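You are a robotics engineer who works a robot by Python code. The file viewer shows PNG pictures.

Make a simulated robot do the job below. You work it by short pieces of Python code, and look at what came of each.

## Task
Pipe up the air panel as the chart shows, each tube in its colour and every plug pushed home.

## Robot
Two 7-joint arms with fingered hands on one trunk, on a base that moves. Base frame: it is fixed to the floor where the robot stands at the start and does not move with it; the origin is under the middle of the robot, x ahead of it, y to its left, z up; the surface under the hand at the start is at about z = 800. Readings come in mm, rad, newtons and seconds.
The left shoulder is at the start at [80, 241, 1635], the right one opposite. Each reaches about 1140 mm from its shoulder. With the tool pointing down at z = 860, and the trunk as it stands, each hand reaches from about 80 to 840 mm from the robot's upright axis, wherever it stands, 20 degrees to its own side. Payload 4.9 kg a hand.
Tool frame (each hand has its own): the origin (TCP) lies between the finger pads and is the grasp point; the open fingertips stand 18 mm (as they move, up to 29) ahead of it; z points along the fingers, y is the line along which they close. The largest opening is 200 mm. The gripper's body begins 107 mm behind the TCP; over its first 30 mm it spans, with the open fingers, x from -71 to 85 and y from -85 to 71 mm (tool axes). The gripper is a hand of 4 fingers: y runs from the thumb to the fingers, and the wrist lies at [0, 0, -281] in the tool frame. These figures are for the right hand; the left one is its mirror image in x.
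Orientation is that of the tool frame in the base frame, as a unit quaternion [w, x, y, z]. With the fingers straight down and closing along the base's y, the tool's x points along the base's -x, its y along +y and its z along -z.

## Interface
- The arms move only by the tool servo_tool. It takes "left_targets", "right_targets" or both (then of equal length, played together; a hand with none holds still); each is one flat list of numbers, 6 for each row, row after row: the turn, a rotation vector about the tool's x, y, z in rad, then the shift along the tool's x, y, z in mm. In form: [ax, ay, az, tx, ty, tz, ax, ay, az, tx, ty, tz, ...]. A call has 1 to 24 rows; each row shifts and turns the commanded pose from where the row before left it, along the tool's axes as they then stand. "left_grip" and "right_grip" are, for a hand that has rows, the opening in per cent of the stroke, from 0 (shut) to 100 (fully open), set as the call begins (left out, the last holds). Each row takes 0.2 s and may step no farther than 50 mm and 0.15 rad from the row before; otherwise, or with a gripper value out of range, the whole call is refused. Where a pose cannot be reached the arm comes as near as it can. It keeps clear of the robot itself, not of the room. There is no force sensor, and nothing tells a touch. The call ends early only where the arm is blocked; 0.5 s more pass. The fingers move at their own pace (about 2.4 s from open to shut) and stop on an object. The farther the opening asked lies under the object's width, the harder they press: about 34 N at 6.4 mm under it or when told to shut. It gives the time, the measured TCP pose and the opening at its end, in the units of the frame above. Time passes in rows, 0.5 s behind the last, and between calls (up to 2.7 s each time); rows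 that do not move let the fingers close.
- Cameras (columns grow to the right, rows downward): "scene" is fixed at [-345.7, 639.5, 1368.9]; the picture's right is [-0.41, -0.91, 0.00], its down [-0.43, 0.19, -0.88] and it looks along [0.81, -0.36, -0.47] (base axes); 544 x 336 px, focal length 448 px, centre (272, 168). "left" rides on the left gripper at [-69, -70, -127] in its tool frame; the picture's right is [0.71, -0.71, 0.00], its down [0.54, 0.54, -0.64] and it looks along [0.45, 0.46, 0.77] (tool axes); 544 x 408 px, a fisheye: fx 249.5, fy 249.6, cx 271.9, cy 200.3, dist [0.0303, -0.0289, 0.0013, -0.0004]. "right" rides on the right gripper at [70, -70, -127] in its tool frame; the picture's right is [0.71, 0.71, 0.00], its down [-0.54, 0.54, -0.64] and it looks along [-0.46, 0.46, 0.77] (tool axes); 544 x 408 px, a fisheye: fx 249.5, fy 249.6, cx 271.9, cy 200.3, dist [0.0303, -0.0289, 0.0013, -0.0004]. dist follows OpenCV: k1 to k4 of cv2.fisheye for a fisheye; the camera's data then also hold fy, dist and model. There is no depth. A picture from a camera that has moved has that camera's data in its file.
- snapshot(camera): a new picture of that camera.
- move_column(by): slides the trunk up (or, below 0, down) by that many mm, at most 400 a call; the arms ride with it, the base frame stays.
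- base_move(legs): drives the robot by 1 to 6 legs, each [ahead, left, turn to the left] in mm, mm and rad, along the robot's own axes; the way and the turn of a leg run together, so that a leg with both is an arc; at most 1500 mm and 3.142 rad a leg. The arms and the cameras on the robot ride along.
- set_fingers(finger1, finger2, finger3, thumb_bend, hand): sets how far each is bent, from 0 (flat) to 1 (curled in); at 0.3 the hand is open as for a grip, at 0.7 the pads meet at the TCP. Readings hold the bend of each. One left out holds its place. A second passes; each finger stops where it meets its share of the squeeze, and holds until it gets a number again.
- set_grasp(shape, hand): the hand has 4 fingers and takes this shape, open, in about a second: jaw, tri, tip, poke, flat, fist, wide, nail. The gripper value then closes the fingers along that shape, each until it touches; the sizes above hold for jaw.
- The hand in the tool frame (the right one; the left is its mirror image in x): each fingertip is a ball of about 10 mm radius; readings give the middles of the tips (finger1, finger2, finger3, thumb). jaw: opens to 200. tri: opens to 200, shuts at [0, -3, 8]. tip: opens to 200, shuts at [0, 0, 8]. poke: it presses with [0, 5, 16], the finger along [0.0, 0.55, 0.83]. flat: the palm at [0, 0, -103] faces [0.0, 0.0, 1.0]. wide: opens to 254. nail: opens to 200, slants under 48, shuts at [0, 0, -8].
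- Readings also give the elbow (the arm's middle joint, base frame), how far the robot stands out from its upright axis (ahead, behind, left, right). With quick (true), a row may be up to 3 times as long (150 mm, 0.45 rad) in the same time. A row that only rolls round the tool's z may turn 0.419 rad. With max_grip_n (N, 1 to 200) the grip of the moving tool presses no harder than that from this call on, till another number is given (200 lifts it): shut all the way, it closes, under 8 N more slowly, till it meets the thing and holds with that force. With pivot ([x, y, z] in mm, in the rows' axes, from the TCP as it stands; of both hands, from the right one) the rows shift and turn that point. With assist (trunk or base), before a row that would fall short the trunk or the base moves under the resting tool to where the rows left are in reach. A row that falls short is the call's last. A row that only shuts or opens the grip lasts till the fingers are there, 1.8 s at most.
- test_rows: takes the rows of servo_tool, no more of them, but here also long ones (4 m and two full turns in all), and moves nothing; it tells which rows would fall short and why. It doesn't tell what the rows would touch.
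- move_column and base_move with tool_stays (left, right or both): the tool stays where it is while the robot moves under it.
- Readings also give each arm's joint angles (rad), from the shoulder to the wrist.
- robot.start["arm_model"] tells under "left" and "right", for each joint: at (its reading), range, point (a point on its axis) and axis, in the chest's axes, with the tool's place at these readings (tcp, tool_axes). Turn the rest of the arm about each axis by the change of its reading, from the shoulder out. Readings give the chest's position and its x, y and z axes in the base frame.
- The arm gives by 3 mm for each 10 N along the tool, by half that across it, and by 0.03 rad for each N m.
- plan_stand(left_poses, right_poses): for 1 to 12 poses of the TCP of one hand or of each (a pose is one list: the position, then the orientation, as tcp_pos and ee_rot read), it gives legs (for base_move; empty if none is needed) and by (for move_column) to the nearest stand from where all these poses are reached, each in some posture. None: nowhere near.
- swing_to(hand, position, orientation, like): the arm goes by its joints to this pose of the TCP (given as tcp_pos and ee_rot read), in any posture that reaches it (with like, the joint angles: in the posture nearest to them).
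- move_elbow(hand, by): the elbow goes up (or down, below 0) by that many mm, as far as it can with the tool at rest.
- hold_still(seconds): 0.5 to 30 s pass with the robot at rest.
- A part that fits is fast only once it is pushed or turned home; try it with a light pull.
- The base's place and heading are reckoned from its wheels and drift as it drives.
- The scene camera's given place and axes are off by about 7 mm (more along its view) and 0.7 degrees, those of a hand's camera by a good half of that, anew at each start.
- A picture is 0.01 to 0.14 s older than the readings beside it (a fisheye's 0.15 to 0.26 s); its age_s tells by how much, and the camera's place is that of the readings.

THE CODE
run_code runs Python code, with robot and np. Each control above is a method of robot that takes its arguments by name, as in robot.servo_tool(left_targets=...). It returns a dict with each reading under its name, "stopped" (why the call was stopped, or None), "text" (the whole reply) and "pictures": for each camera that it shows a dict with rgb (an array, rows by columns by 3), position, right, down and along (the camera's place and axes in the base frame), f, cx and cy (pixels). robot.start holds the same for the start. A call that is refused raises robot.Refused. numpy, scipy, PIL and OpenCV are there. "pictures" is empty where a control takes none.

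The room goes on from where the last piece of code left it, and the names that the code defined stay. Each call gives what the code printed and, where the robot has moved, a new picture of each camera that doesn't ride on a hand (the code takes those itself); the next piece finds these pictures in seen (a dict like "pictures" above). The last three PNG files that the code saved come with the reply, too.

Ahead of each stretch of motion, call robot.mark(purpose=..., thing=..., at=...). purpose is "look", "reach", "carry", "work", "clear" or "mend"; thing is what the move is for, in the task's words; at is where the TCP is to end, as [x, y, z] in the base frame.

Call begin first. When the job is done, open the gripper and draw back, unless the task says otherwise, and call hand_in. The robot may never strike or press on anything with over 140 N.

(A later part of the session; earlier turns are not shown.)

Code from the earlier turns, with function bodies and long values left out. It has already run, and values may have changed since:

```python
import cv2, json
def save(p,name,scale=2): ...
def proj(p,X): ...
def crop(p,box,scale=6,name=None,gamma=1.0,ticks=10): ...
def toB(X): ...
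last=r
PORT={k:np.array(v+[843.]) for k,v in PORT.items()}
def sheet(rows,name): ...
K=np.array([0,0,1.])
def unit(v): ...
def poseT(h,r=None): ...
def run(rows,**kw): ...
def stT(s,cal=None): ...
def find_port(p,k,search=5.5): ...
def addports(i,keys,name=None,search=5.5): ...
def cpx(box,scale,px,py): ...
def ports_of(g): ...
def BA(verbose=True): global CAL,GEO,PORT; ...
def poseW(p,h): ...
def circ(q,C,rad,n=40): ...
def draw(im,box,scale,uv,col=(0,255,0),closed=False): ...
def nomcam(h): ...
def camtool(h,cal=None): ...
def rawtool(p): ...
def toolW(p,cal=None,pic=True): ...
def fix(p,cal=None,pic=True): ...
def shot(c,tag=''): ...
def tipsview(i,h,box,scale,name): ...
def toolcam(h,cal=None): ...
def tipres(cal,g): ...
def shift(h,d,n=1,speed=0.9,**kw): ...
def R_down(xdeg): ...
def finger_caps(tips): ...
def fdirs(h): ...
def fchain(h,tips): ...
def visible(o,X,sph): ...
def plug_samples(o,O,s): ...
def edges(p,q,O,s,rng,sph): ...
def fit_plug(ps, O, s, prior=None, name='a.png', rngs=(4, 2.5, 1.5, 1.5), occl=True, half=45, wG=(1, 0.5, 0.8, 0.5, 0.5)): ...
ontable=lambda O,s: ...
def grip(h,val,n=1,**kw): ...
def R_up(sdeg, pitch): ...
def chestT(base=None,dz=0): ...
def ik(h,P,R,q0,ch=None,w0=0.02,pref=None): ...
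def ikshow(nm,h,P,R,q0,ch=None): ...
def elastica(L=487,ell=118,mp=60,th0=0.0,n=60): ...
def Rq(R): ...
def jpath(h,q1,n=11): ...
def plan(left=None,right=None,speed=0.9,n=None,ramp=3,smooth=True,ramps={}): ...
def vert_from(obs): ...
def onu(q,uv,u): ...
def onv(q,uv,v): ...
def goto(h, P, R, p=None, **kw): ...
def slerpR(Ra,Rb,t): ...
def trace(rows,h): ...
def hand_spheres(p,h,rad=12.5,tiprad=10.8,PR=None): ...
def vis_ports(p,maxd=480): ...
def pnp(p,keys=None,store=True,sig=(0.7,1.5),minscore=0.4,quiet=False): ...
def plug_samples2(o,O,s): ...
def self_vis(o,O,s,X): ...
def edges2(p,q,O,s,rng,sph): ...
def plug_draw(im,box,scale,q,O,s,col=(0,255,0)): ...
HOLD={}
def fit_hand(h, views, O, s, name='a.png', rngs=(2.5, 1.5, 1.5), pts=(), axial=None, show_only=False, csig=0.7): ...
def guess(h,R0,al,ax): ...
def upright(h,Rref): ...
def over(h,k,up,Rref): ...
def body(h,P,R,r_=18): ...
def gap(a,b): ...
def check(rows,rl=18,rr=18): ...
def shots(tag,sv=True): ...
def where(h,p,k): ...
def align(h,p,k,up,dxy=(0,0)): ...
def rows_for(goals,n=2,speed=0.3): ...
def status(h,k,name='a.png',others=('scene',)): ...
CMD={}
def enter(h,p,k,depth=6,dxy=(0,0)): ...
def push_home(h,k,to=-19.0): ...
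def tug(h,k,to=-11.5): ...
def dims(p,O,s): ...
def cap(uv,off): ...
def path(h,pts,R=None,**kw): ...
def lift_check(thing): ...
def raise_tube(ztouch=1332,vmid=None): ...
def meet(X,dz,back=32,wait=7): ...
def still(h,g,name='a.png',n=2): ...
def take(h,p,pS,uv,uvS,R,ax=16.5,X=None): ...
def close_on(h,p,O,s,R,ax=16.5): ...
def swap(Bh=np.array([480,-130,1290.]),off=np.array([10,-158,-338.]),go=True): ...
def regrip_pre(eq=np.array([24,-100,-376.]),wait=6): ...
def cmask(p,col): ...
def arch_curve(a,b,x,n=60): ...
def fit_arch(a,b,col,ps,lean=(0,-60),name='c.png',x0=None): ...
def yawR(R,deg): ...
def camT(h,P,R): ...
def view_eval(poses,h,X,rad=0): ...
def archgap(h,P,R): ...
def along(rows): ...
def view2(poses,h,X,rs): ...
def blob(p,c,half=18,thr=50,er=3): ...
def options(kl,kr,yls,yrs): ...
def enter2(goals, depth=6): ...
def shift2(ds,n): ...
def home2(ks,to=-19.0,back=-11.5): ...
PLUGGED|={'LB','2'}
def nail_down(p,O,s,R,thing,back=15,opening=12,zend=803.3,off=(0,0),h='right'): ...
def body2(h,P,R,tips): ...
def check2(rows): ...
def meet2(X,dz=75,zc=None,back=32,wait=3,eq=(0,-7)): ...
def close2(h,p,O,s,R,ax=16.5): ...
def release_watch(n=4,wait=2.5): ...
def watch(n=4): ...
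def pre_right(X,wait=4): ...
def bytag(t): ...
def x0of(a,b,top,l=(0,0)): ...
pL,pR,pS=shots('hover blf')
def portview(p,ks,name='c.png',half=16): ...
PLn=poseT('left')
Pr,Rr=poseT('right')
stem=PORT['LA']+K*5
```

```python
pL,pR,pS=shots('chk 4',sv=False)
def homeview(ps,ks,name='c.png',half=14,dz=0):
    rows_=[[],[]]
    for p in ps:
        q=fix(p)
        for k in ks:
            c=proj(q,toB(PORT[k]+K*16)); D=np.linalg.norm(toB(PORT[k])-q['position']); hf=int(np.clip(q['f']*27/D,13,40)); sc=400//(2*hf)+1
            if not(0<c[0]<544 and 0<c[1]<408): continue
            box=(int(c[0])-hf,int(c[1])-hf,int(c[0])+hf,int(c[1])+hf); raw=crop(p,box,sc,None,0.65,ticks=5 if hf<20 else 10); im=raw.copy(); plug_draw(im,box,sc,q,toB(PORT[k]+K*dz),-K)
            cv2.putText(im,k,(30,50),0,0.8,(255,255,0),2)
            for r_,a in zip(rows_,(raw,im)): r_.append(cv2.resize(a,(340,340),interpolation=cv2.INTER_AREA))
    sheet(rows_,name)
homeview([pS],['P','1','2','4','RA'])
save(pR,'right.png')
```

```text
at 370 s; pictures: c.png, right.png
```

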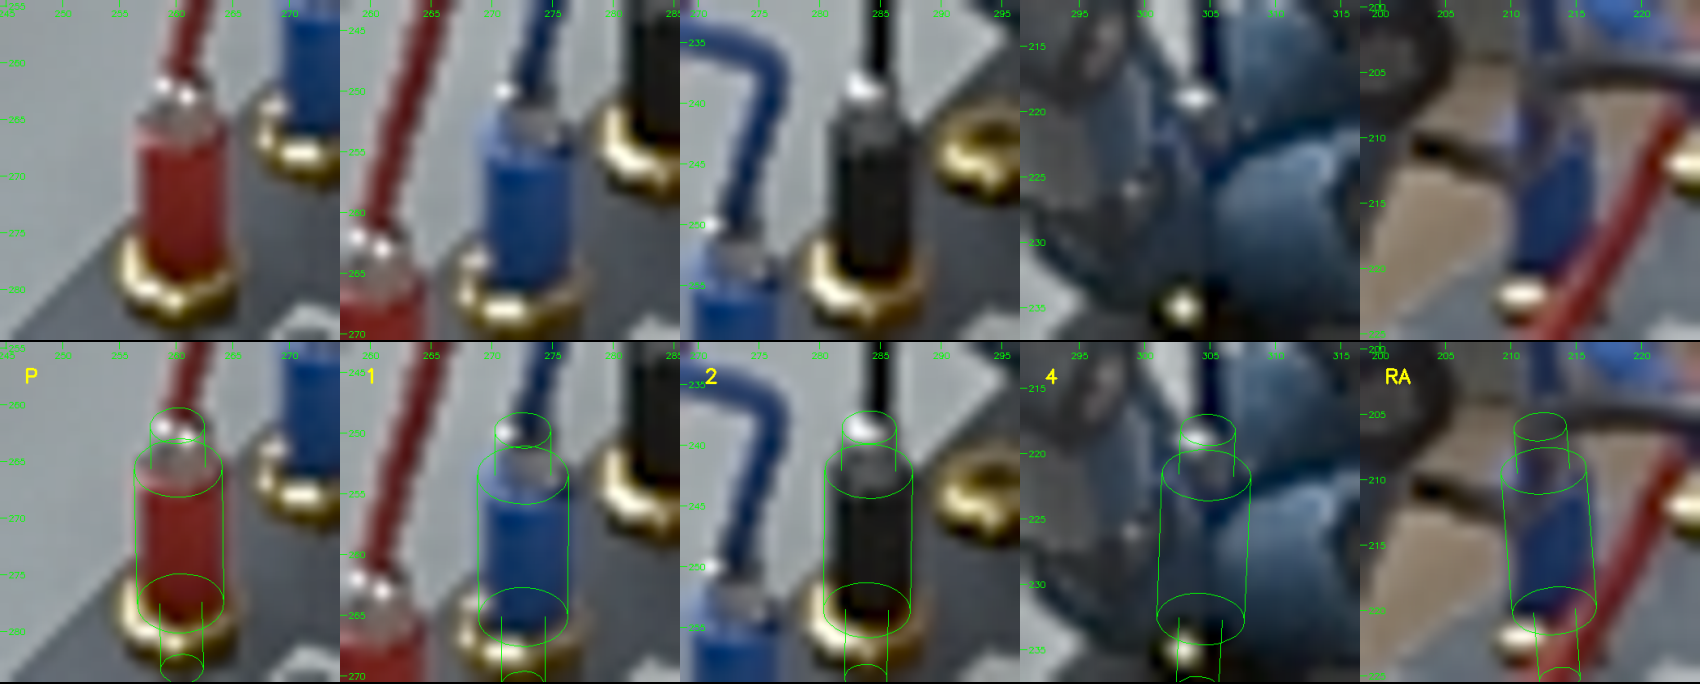

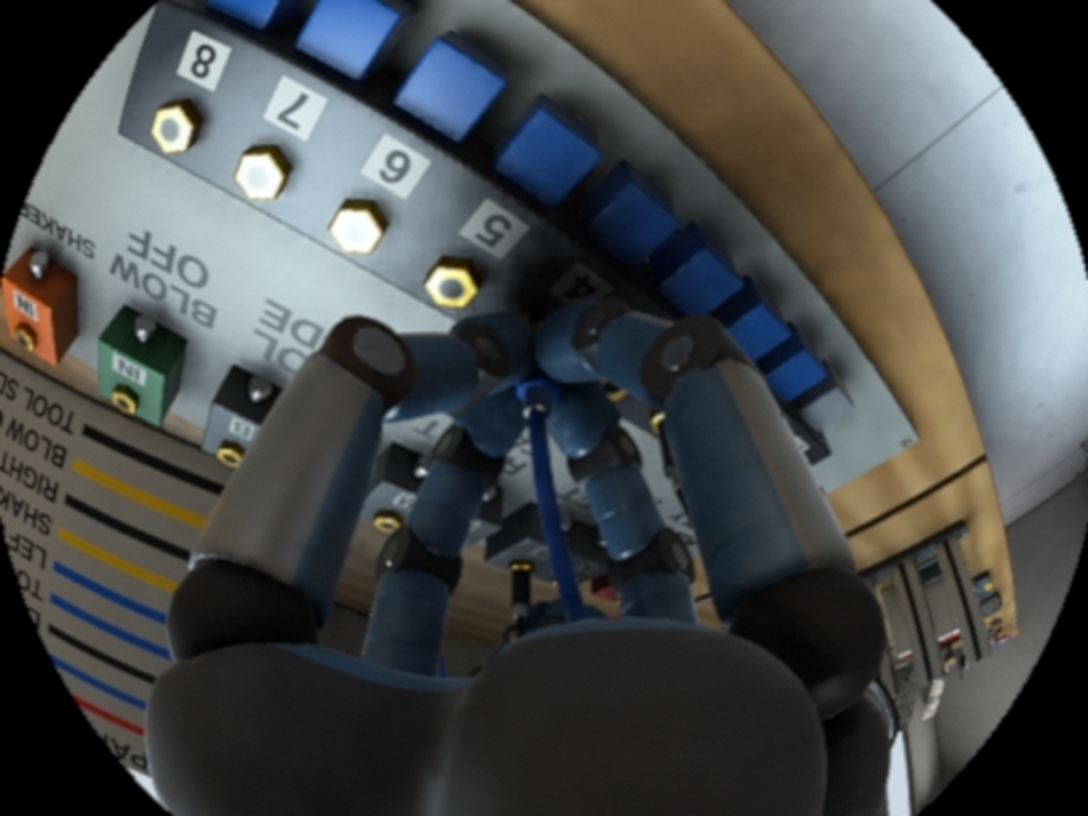

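```python
PLUGGED.add('4')
Pv=np.array([378,-12,930.]); Rv=yawR(Rr,16)
robot.mark(purpose="clear",thing="blue tube's plug in port 4",at=toB(Pv).round().tolist())
grip('right',22)
r=run(plan(right=[(Pr+[-3,-3,35],Rr),(Pr+[-38,-36,60],Rr),(Pv,Rv)],speed=0.6))
pR2=shot('right','view L stem'); pL2=shot('left','view L stem'); pS2=shot('scene','view L stem'); pnp(pR2); pnp(pL2,keys=['TA','TB','BO'],minscore=0.25); save(pR2,'right.png')
fit_hand('left',[(pL2,pL2),(pR2,pL2),(pS2,pL2)],*HOLD['left'],show_only=True,name='a.png'); where('left',pL2,'LA')
portview(pR2,['LA'],half=12)
```

```text
pnp 267 right [ 0.56 -0.61  0.12] [ 0.6  0.5 -1.2] {'7': 0.16, 'TA': 0.23, 'SH': 0.41}
pnp 268 left [ 1.2   0.08 -0.2 ] [ 0.1 -0.1  1.2] {'TA': 0.18, 'TB': 0.23}
left LA tip-port [ 1.28  0.51 -1.51] lean deg (u,v) [-0.1 -0.1]
LA [271.6  278.62]
at 374 s; pictures: scene, right.png, a.png, c.png
```

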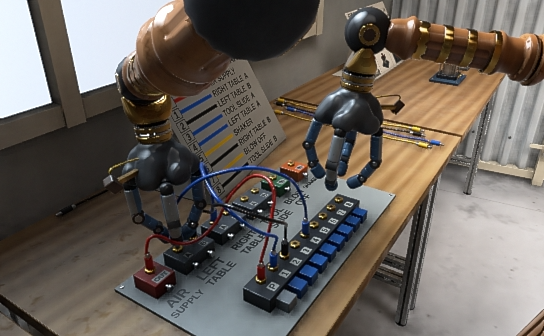

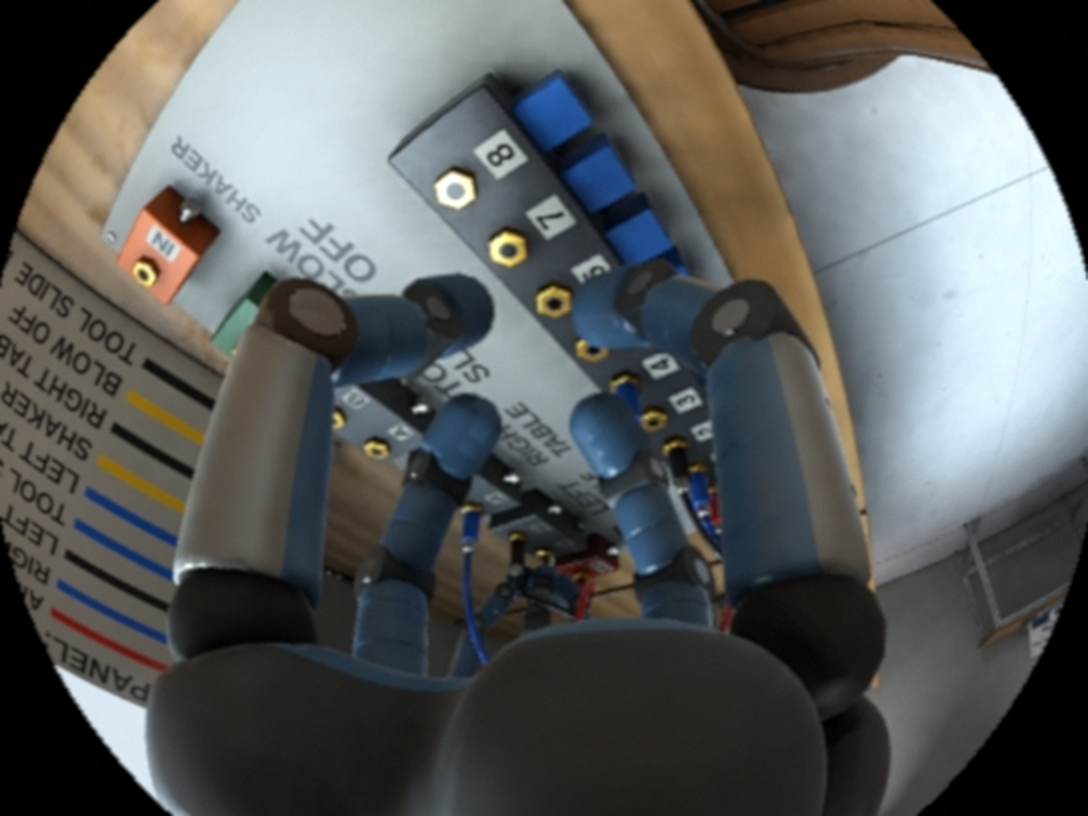

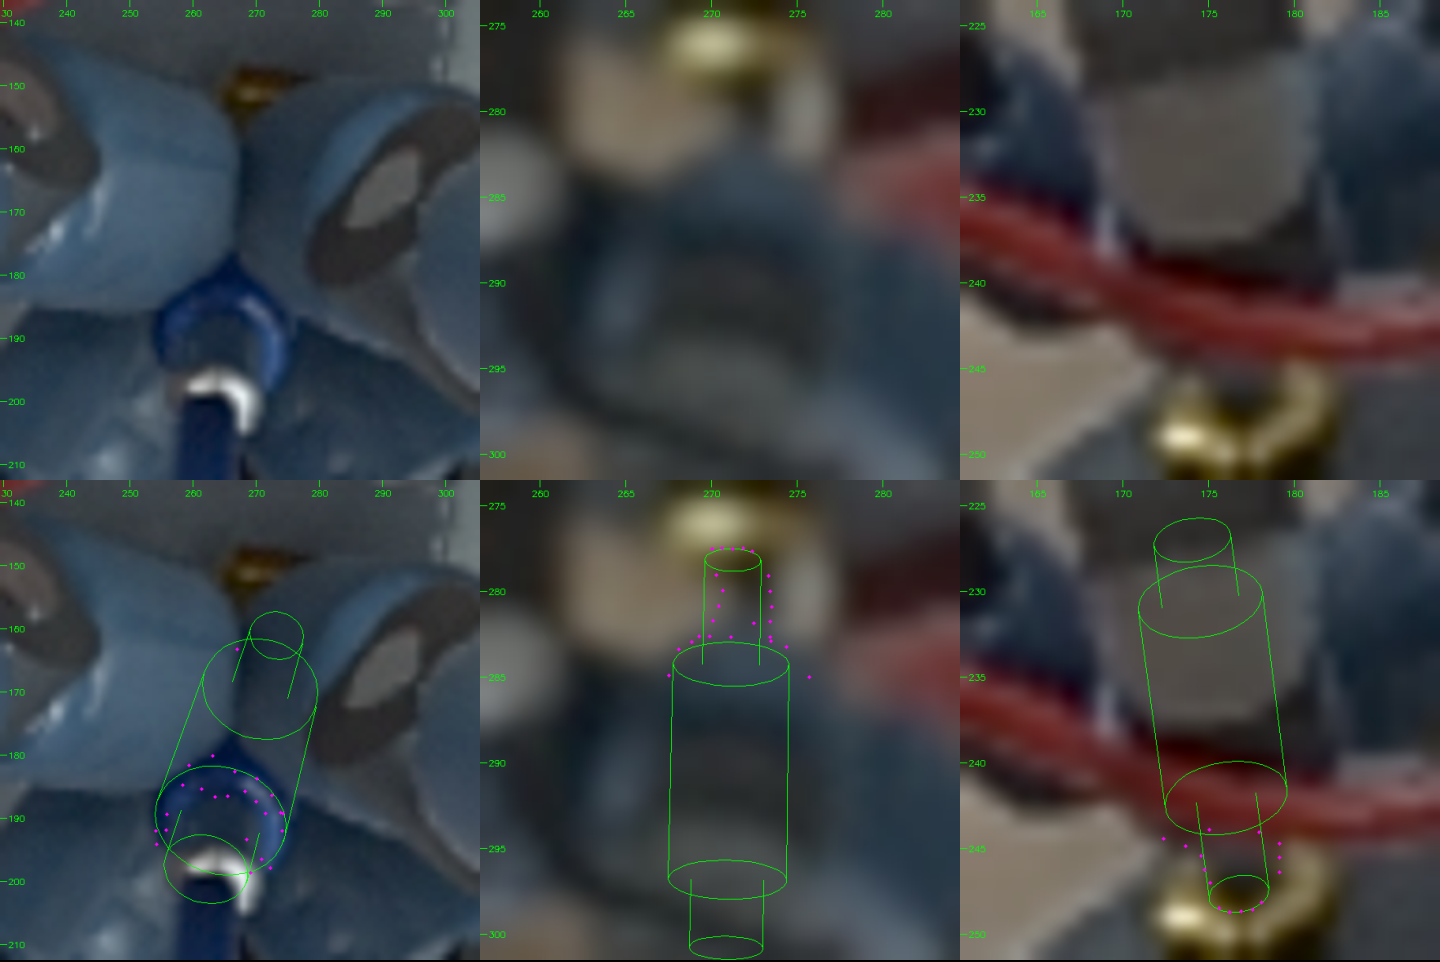

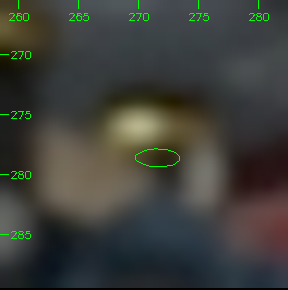

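```python
robot.mark(purpose="work",thing="blue plug into LEFT TABLE A",at=toB(PORT['LA']+K*23).round().tolist())
r=run({'left':np.array([np.r_[0,0,0,poseT('left')[1].T@np.array(d)] for d in ([-0.7,-0.2,0.],[-0.6,-0.1,-1.],[0,0,-1.])])}); CMD['left']=-9
def status2(h,k,keys,name='a.png',others=('scene',)):
    p=shot(h,'push '+k); vs=[(p,p)]+[(shot(c,'push '+k),p) for c in others]; where(h,p,k); pnp(p,keys=keys,store=False,minscore=0.15); d=where(h,p,k)
    fit_hand(h,vs,*HOLD[h],name=name,show_only=True); print(last[h+'_fingertips'],last[h+'_gripper_width']); return d
status2('left','LA',['TA','TB','BO'],others=('right','scene'))
```

```text
left LA tip-port [ 0.6  -0.09 -2.38] lean deg (u,v) [ 0.1 -0. ]
pnp 270 left [ 0.03 -0.17  0.4 ] [-0.4 -0.3  0. ] {'TA': 0.04, 'TB': 0.13}
left LA tip-port [ 0.63 -0.27 -1.97] lean deg (u,v) [ 0.1 -0. ]
[[-14.2, -0.9, 6.2], [-0.5, 12.3, 6.1], [12.4, 1.0, 6.9], [-0.1, -13.4, 5.4]] 12.8
at 375 s; pictures: scene, a.png
```

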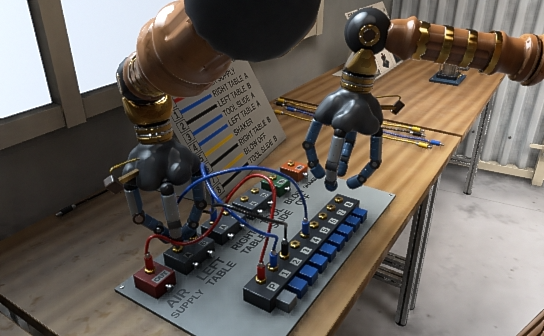

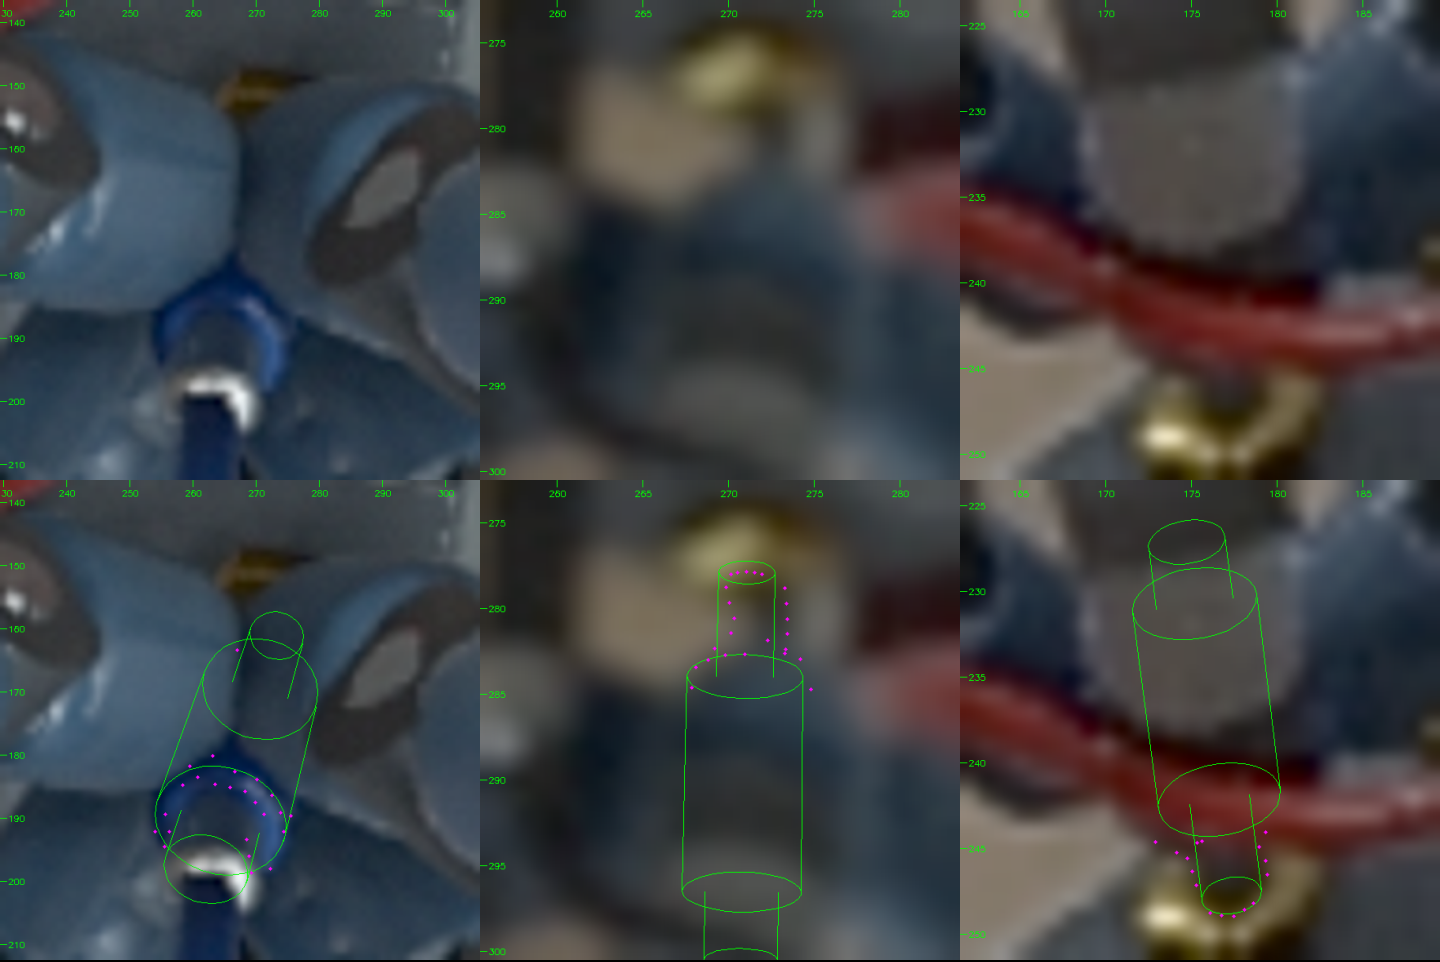

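```python
def rel(h,ds,**kw):
    R=poseT(h)[1]; return run({h:np.array([np.r_[0,0,0,R.T@np.array(d,float)] for d in ds])},**kw)
r=rel('left',[[0,0,4.5],[0.6,-0.8,0],[0.5,-0.8,0],[0,0,-1.5],[0,0,-1.5]]); CMD['left']=-7.5
status2('left','LA',['TA','TB','BO'],others=('right','scene'))
```

```text
left LA tip-port [ 1.07 -1.18 -1.08] lean deg (u,v) [0.2 0.1]
pnp 273 left [-0.41  0.3  -0.5 ] [ 0.3  0.3 -0.4] {'TA': 0.13, 'TB': 0.03}
left LA tip-port [ 0.65 -0.86 -1.58] lean deg (u,v) [0.2 0.1]
[[-14.2, -0.9, 6.2], [-0.5, 12.3, 6.1], [12.4, 1.0, 6.9], [-0.1, -13.4, 5.4]] 12.8
at 376 s; pictures: scene, a.png
```

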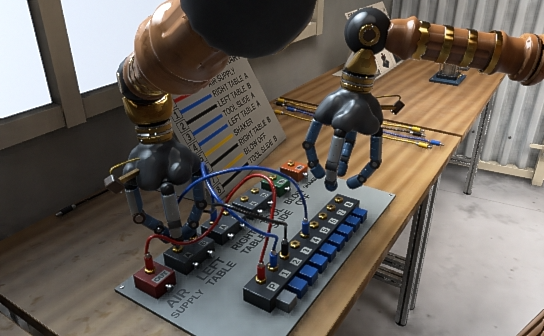

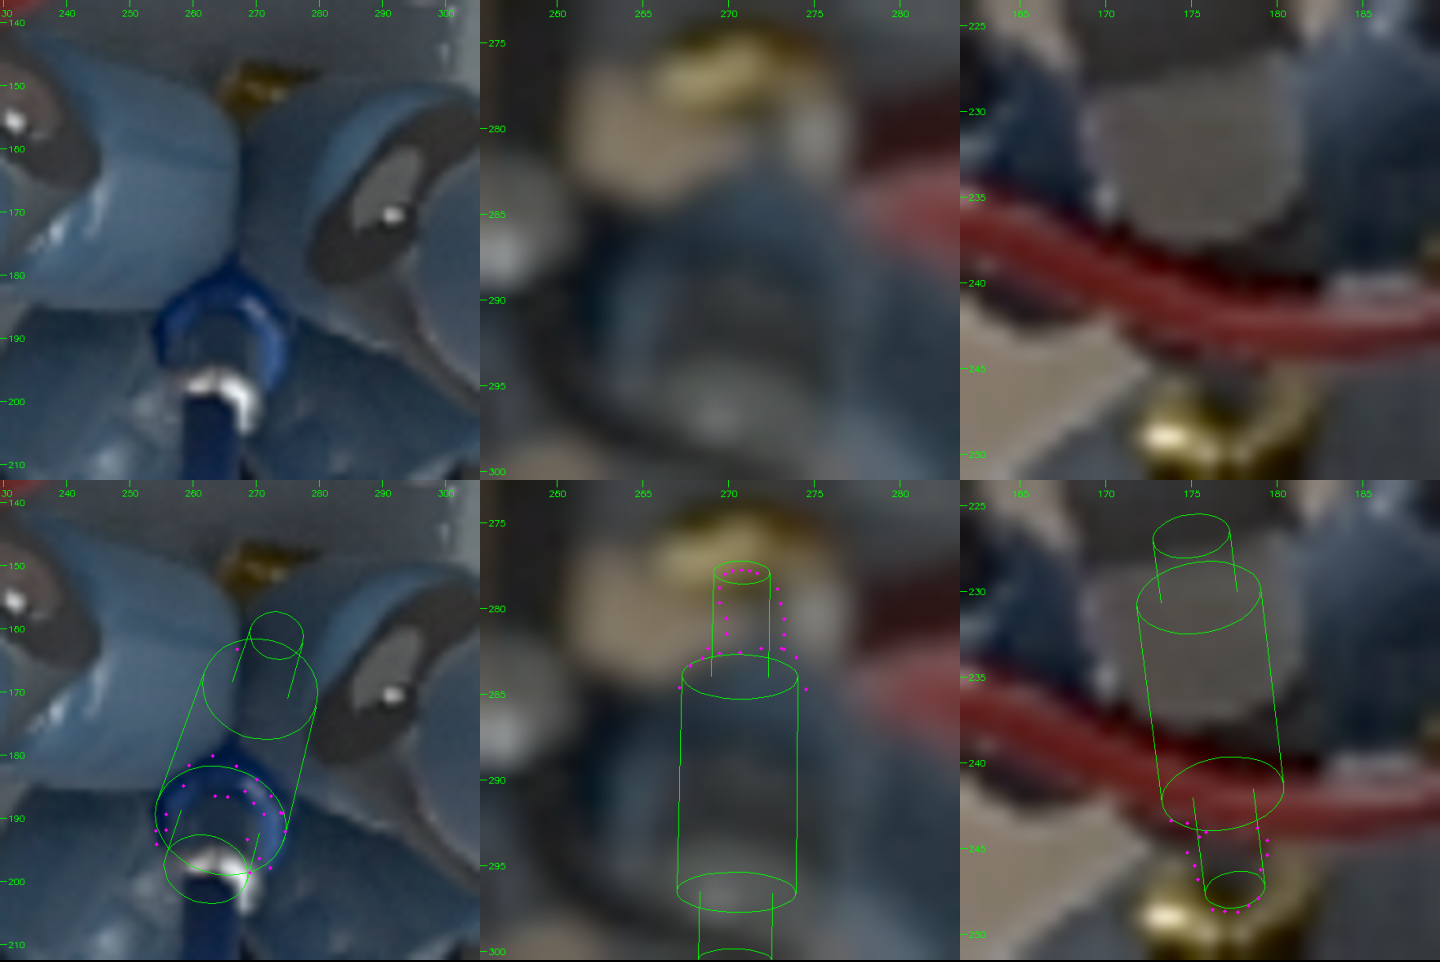

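```python
pL3,pR3,pS3=shots('stuck',sv=False); hv=bytag('hover blf')
save(pL3,'left.png')
sheet([[crop(hv[0],(245,170,285,215),14,None,0.6,ticks=5),crop(pL3,(245,170,285,215),14,None,0.6,ticks=5)]],'a.png')
sheet([[crop(pS3,(120,170,240,270),7,None,0.7),crop(pR3,(215,240,335,340),7,None,0.7)]],'b.png')
print(last['text'])
```

```text
time: 376.4
left_tcp_pos: [337.9, 523.7, 880.4]
left_ee_rot: [0.028, 0.996, -0.054, -0.072]
left_gripper_width: 12.8
left_shape: jaw
left_bend: [0.69, 0.7, 0.7, 0.67]
left_fingertips: [[-14.2, -0.9, 6.2], [-0.5, 12.3, 6.1], [12.4, 1.0, 6.9], [-0.1, -13.4, 5.4]]
left_joint angles: [0.86, 0.836, -1.752, 1.22, 0.942, -1.354, -1.709]
left_elbow: [1.5, 497.5, 1329.3]
right_tcp_pos: [323.4, 193.0, 931.1]
right_ee_rot: [0.034, -0.365, 0.928, 0.061]
right_gripper_width: 43.7
right_shape: jaw
right_bend: [0.61, 0.61, 0.61, 0.61]
right_fingertips: [[31.9, 0.5, 7.7], [0.0, 32.0, 8.8], [-31.5, 0.1, 7.7], [-0.4, -32.1, 7.8]]
right_joint angles: [0.433, -0.218, -0.906, 1.848, -0.117, -1.58, -1.306]
right_elbow: [101.8, -205.3, 1193.9]
left joints allow a turn about the tool's z of: [1.396, -5.236]
trunk travel left (down, up): [-653.0, 187.0]
robot x, y, heading: [-16.0, -67.5, 0.578]
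stands out: [723.0, 300.0, 554.0, 343.0]
chest position: [-17.8, -64.1, 1635.2]
chest axes: [[0.8397, 0.5431, -0.0022], [-0.5431, 0.8397, -0.001], [0.0013, 0.002, 1.0]]
at 376 s; pictures: left.png, a.png, b.png
```

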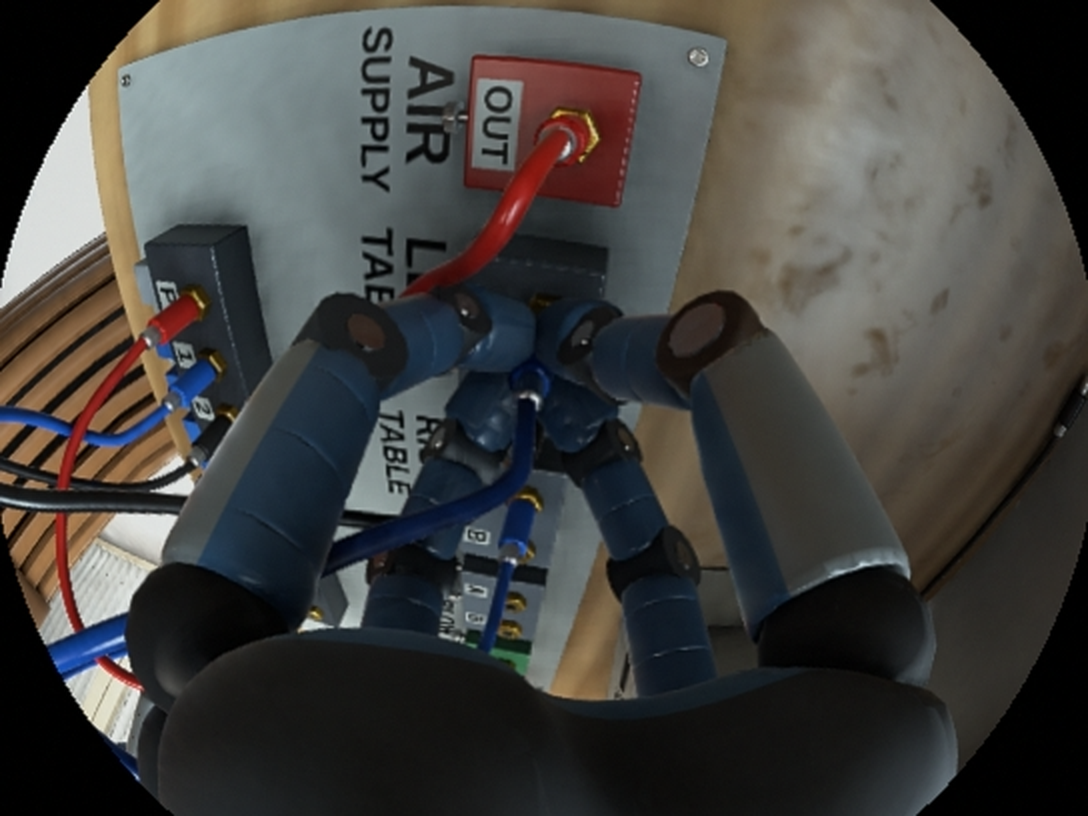

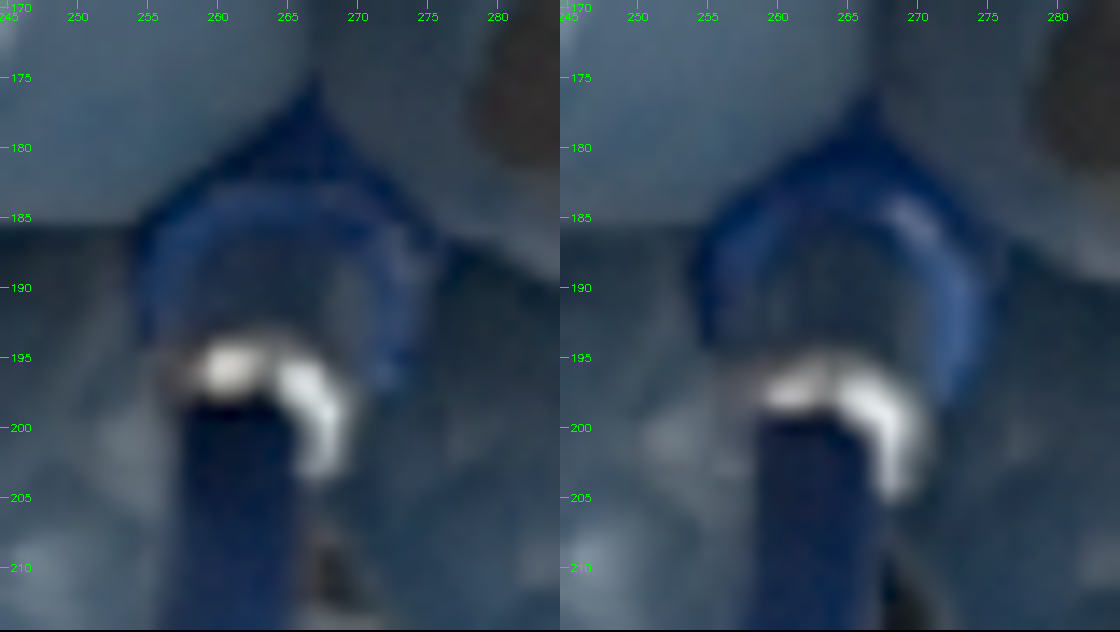

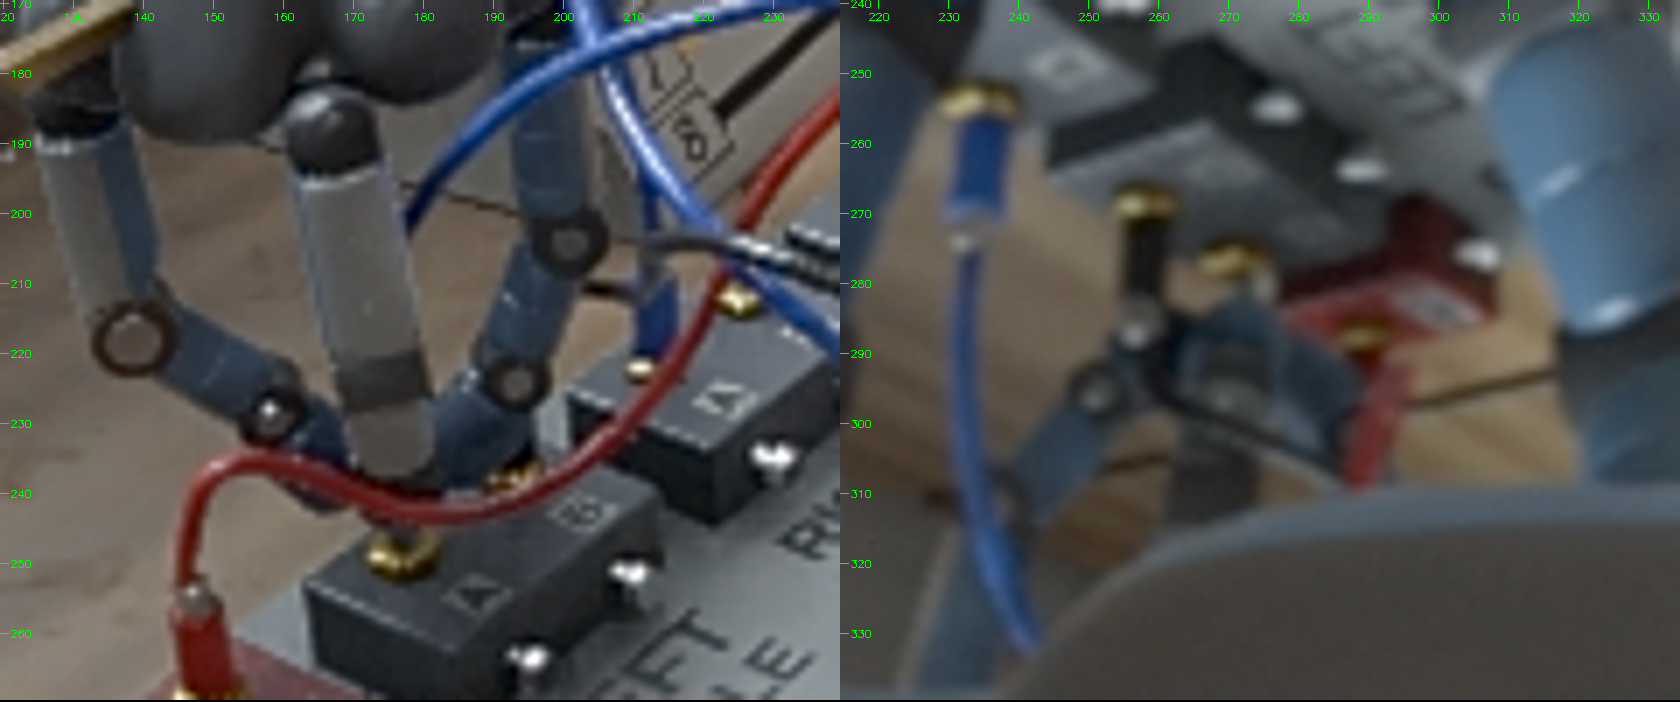

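```python
robot.mark(purpose="mend",thing="blue plug at LEFT TABLE A",at=toB(PORT['LA']+K*42).round().tolist())
r=rel('left',[[0,0,6],[0,0,6],[0,0,3]]); CMD['left']=7.5
pL4,pR4,pS4=shots('lifted off',sv=False); pnp(pL4,keys=['TA','TB','BO'],minscore=0.15); pnp(pR4,keys=['8','7','6','3','TA','SH'],minscore=0.15)
fit_hand('left',[(pL4,pL4),(pR4,pL4),(pS4,pL4)],*HOLD['left'],axial=15.8,name='a.png'); where('left',pL4,'LA')
def hexview(ps,k,name='c.png'):
    ims=[]
    for p in ps:
        q=fix(p); c=proj(q,toB(PORT[k])); D=np.linalg.norm(toB(PORT[k])-q['position']); half=int(max(9,q['f']*17/D)); sc=540//(2*half)
        box=(int(c[0])-half,int(c[1])-half,int(c[0])+half,int(c[1])+half); raw=crop(p,box,sc,None,0.6,ticks=2 if half<12 else 5); im=raw.copy(); a=np.linspace(0,2*np.pi,40)
        for rad in (3.6,9): draw(im,box,sc,proj(q,toB(PORT[k]+np.c_[np.cos(a),np.sin(a),0*a]*rad)))
        ims.append(np.vstack([cv2.resize(x,(480,480)) for x in (raw,im)]))
    sheet([ims],name)
hexview([pL4,pR4,pS4],'LA')
```

```text
pnp 279 left [ 0.18  0.35 -0.88] [0.9 0.5 0.7] {'TA': 0.35, 'TB': 0.3, 'BO': 0.24}
pnp 280 right [ 0.25 -0.71  0.32] [0.3 0.4 1. ] {'8': 0.21, '7': 0.27, '6': 0.22, '3': 0.11, 'TA': 0.17, 'SH': 0.09}
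left O [ 0.63 -2.41 23.41] s [ 0.085 -0.072  0.994] tilt 6.4 tip [ 1.74 -3.35 36.33] sd tip [0.32 0.43 0.38] sd ang [0.5 0.7] axial 17.4 off [-0.   0.6  0. ] n [27, 24, 20]
left LA tip-port [-1.29  0.71  5.08] lean deg (u,v) [-2.3  2.4]
at 377 s; pictures: scene, a.png, c.png
```

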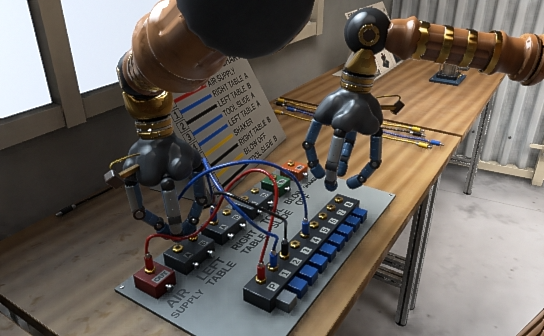

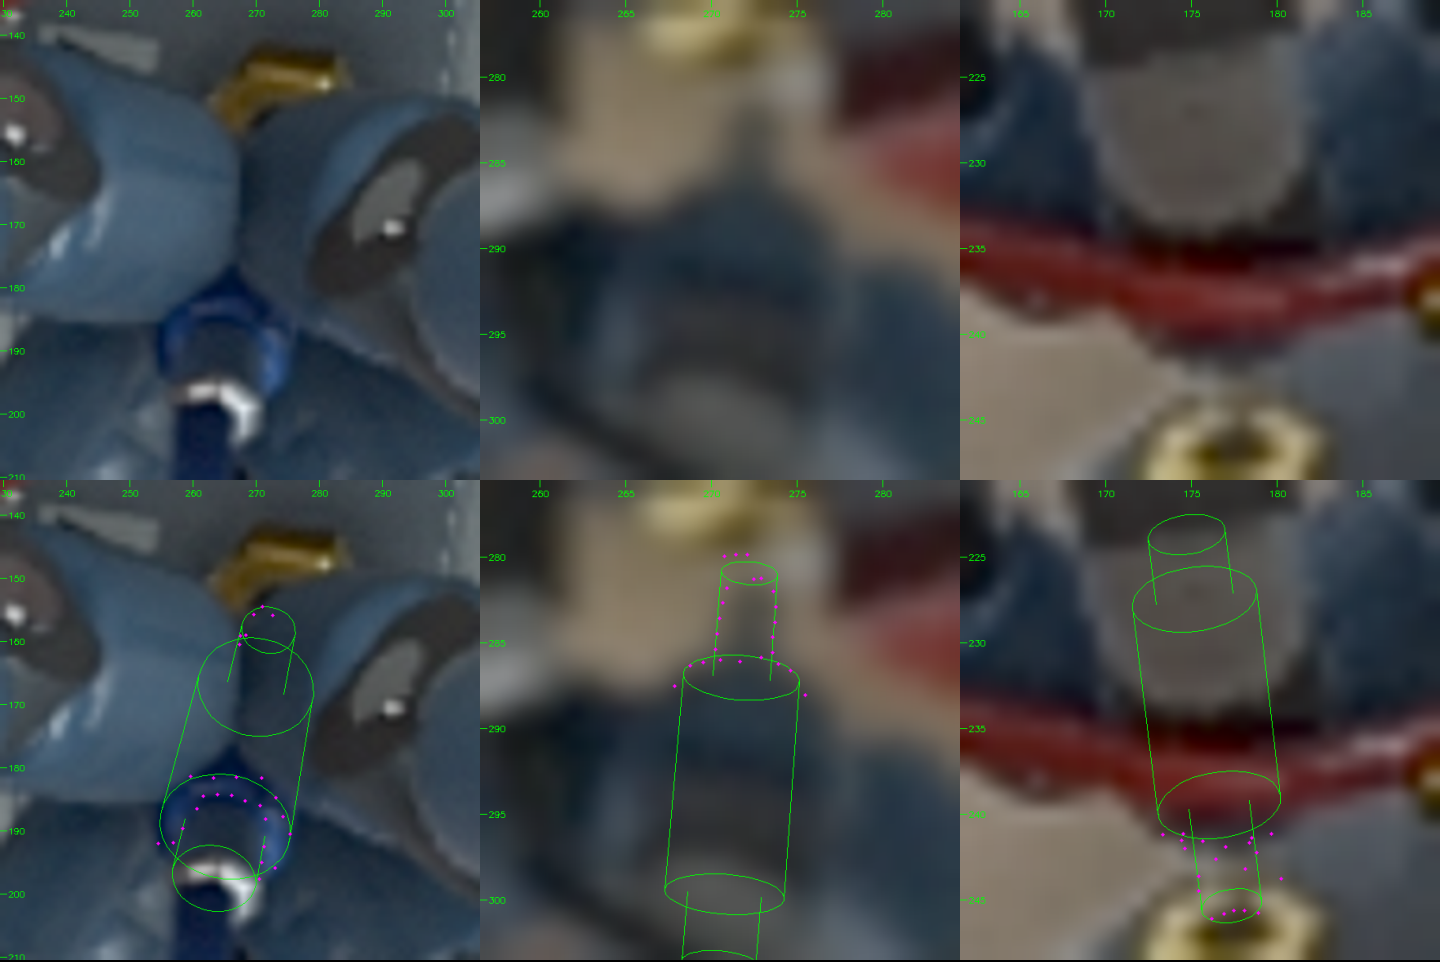

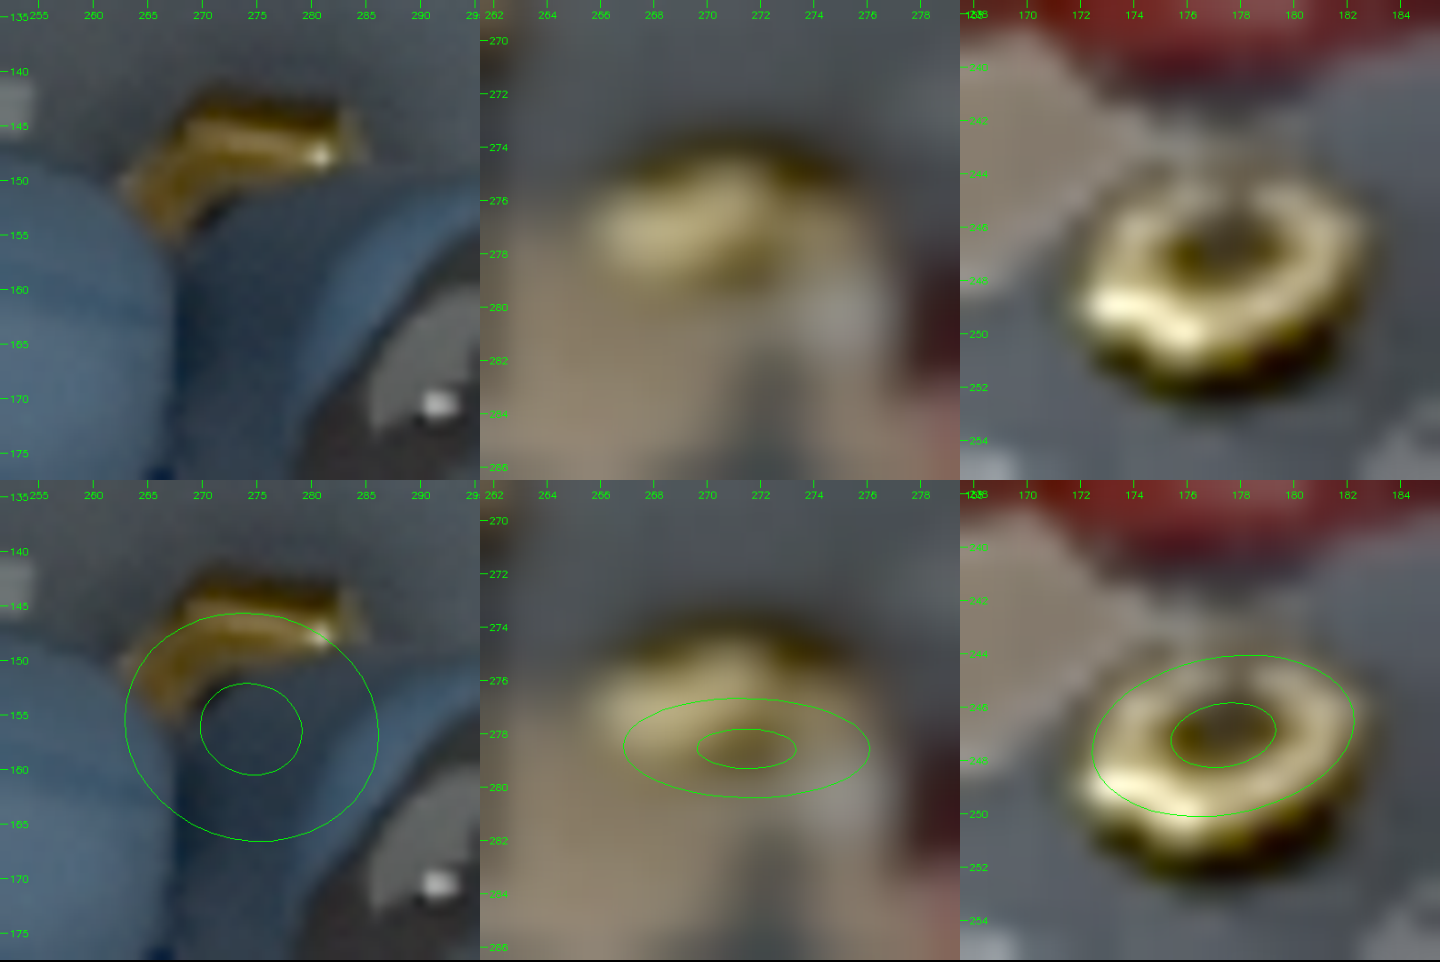

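```python
robot.mark(purpose="work",thing="blue plug into LEFT TABLE A",at=toB(PORT['LA']+K*23).round().tolist())
r=rel('left',[[1.7,-1.05,-1],[0,0,-2],[0,0,-3.5],[0,0,-3.5],[0,0,-3.5]]); CMD['left']=-7
status2('left','LA',['TA','TB','BO'],others=('right','scene'))
```

```text
left LA tip-port [ 0.84 -0.28 -5.52] lean deg (u,v) [-2.3  2.2]
pnp 282 left [-0.04 -0.31  0.9 ] [-0.8 -0.5  0.1] {'TA': 0.11, 'TB': 0.25}
left LA tip-port [ 0.79 -0.63 -4.62] lean deg (u,v) [-2.3  2.1]
[[-14.2, -0.9, 6.2], [-0.5, 12.3, 6.1], [12.4, 1.0, 6.9], [-0.1, -13.4, 5.4]] 12.8
at 379 s; pictures: scene, a.png
```

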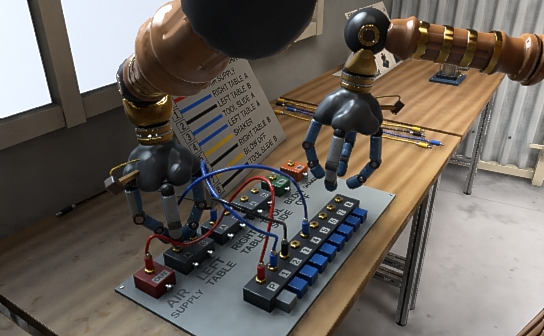

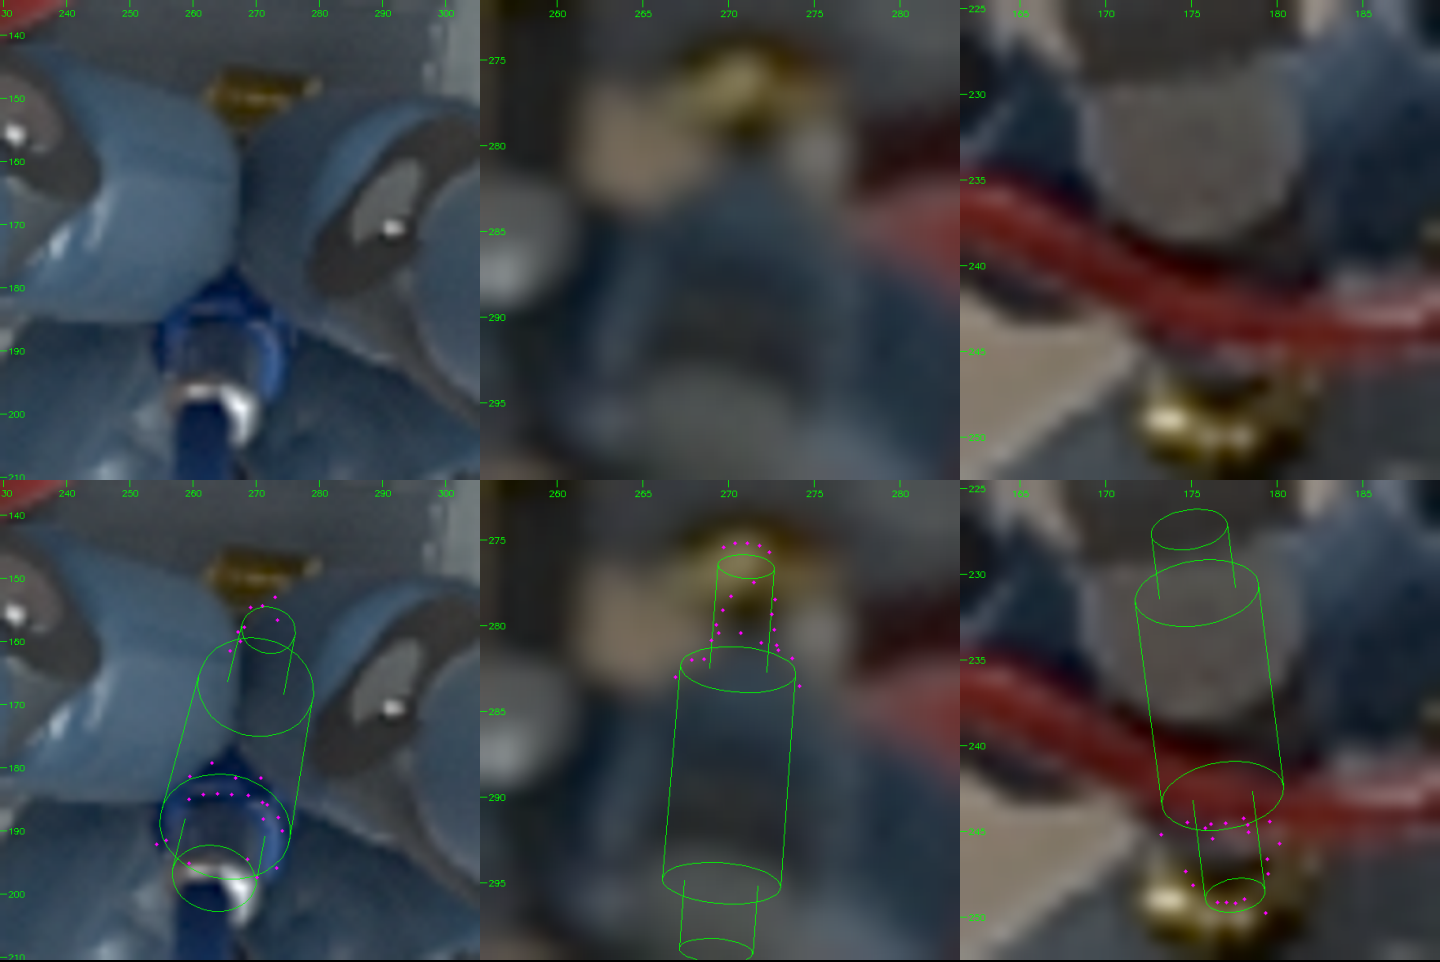

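```python
shift('left',[0,0,-13.5],n=3); CMD['left']=-20.5
status2('left','LA',['TA','TB','BO'],name='b.png',others=('right','scene'))
shift('left',[0,0,8],n=2); CMD['left']=-12.5
status2('left','LA',['TA','TB','BO'],others=('right','scene'))
```

```text
left LA tip-port [  2.31  -0.91 -11.05] lean deg (u,v) [-2.4  2.3]
pnp 285 left [-0.96  0.14  0.03] [-0.1  0.  -0.8] {'TA': 0.11, 'TB': 0.09}
left LA tip-port [  1.34  -0.77 -11.03] lean deg (u,v) [-2.4  2.3]
[[-15.1, -0.9, 5.8], [-2.8, 12.4, 6.3], [9.8, 0.8, 6.7], [-0.1, -13.4, 5.4]] 12.8
left LA tip-port [  1.92  -0.87 -10.71] lean deg (u,v) [-2.4  2.3]
pnp 288 left [-0.98  0.23 -0.08] [-0.1  0.1 -0.8] {'TA': 0.16, 'TB': 0.12}
left LA tip-port [  0.94  -0.64 -10.79] lean deg (u,v) [-2.4  2.3]
[[-15.3, -2.0, 6.3], [-2.8, 12.4, 6.3], [9.8, 0.8, 6.7], [-0.1, -13.4, 5.4]] 12.8
at 381 s; pictures: scene, b.png, a.png
```

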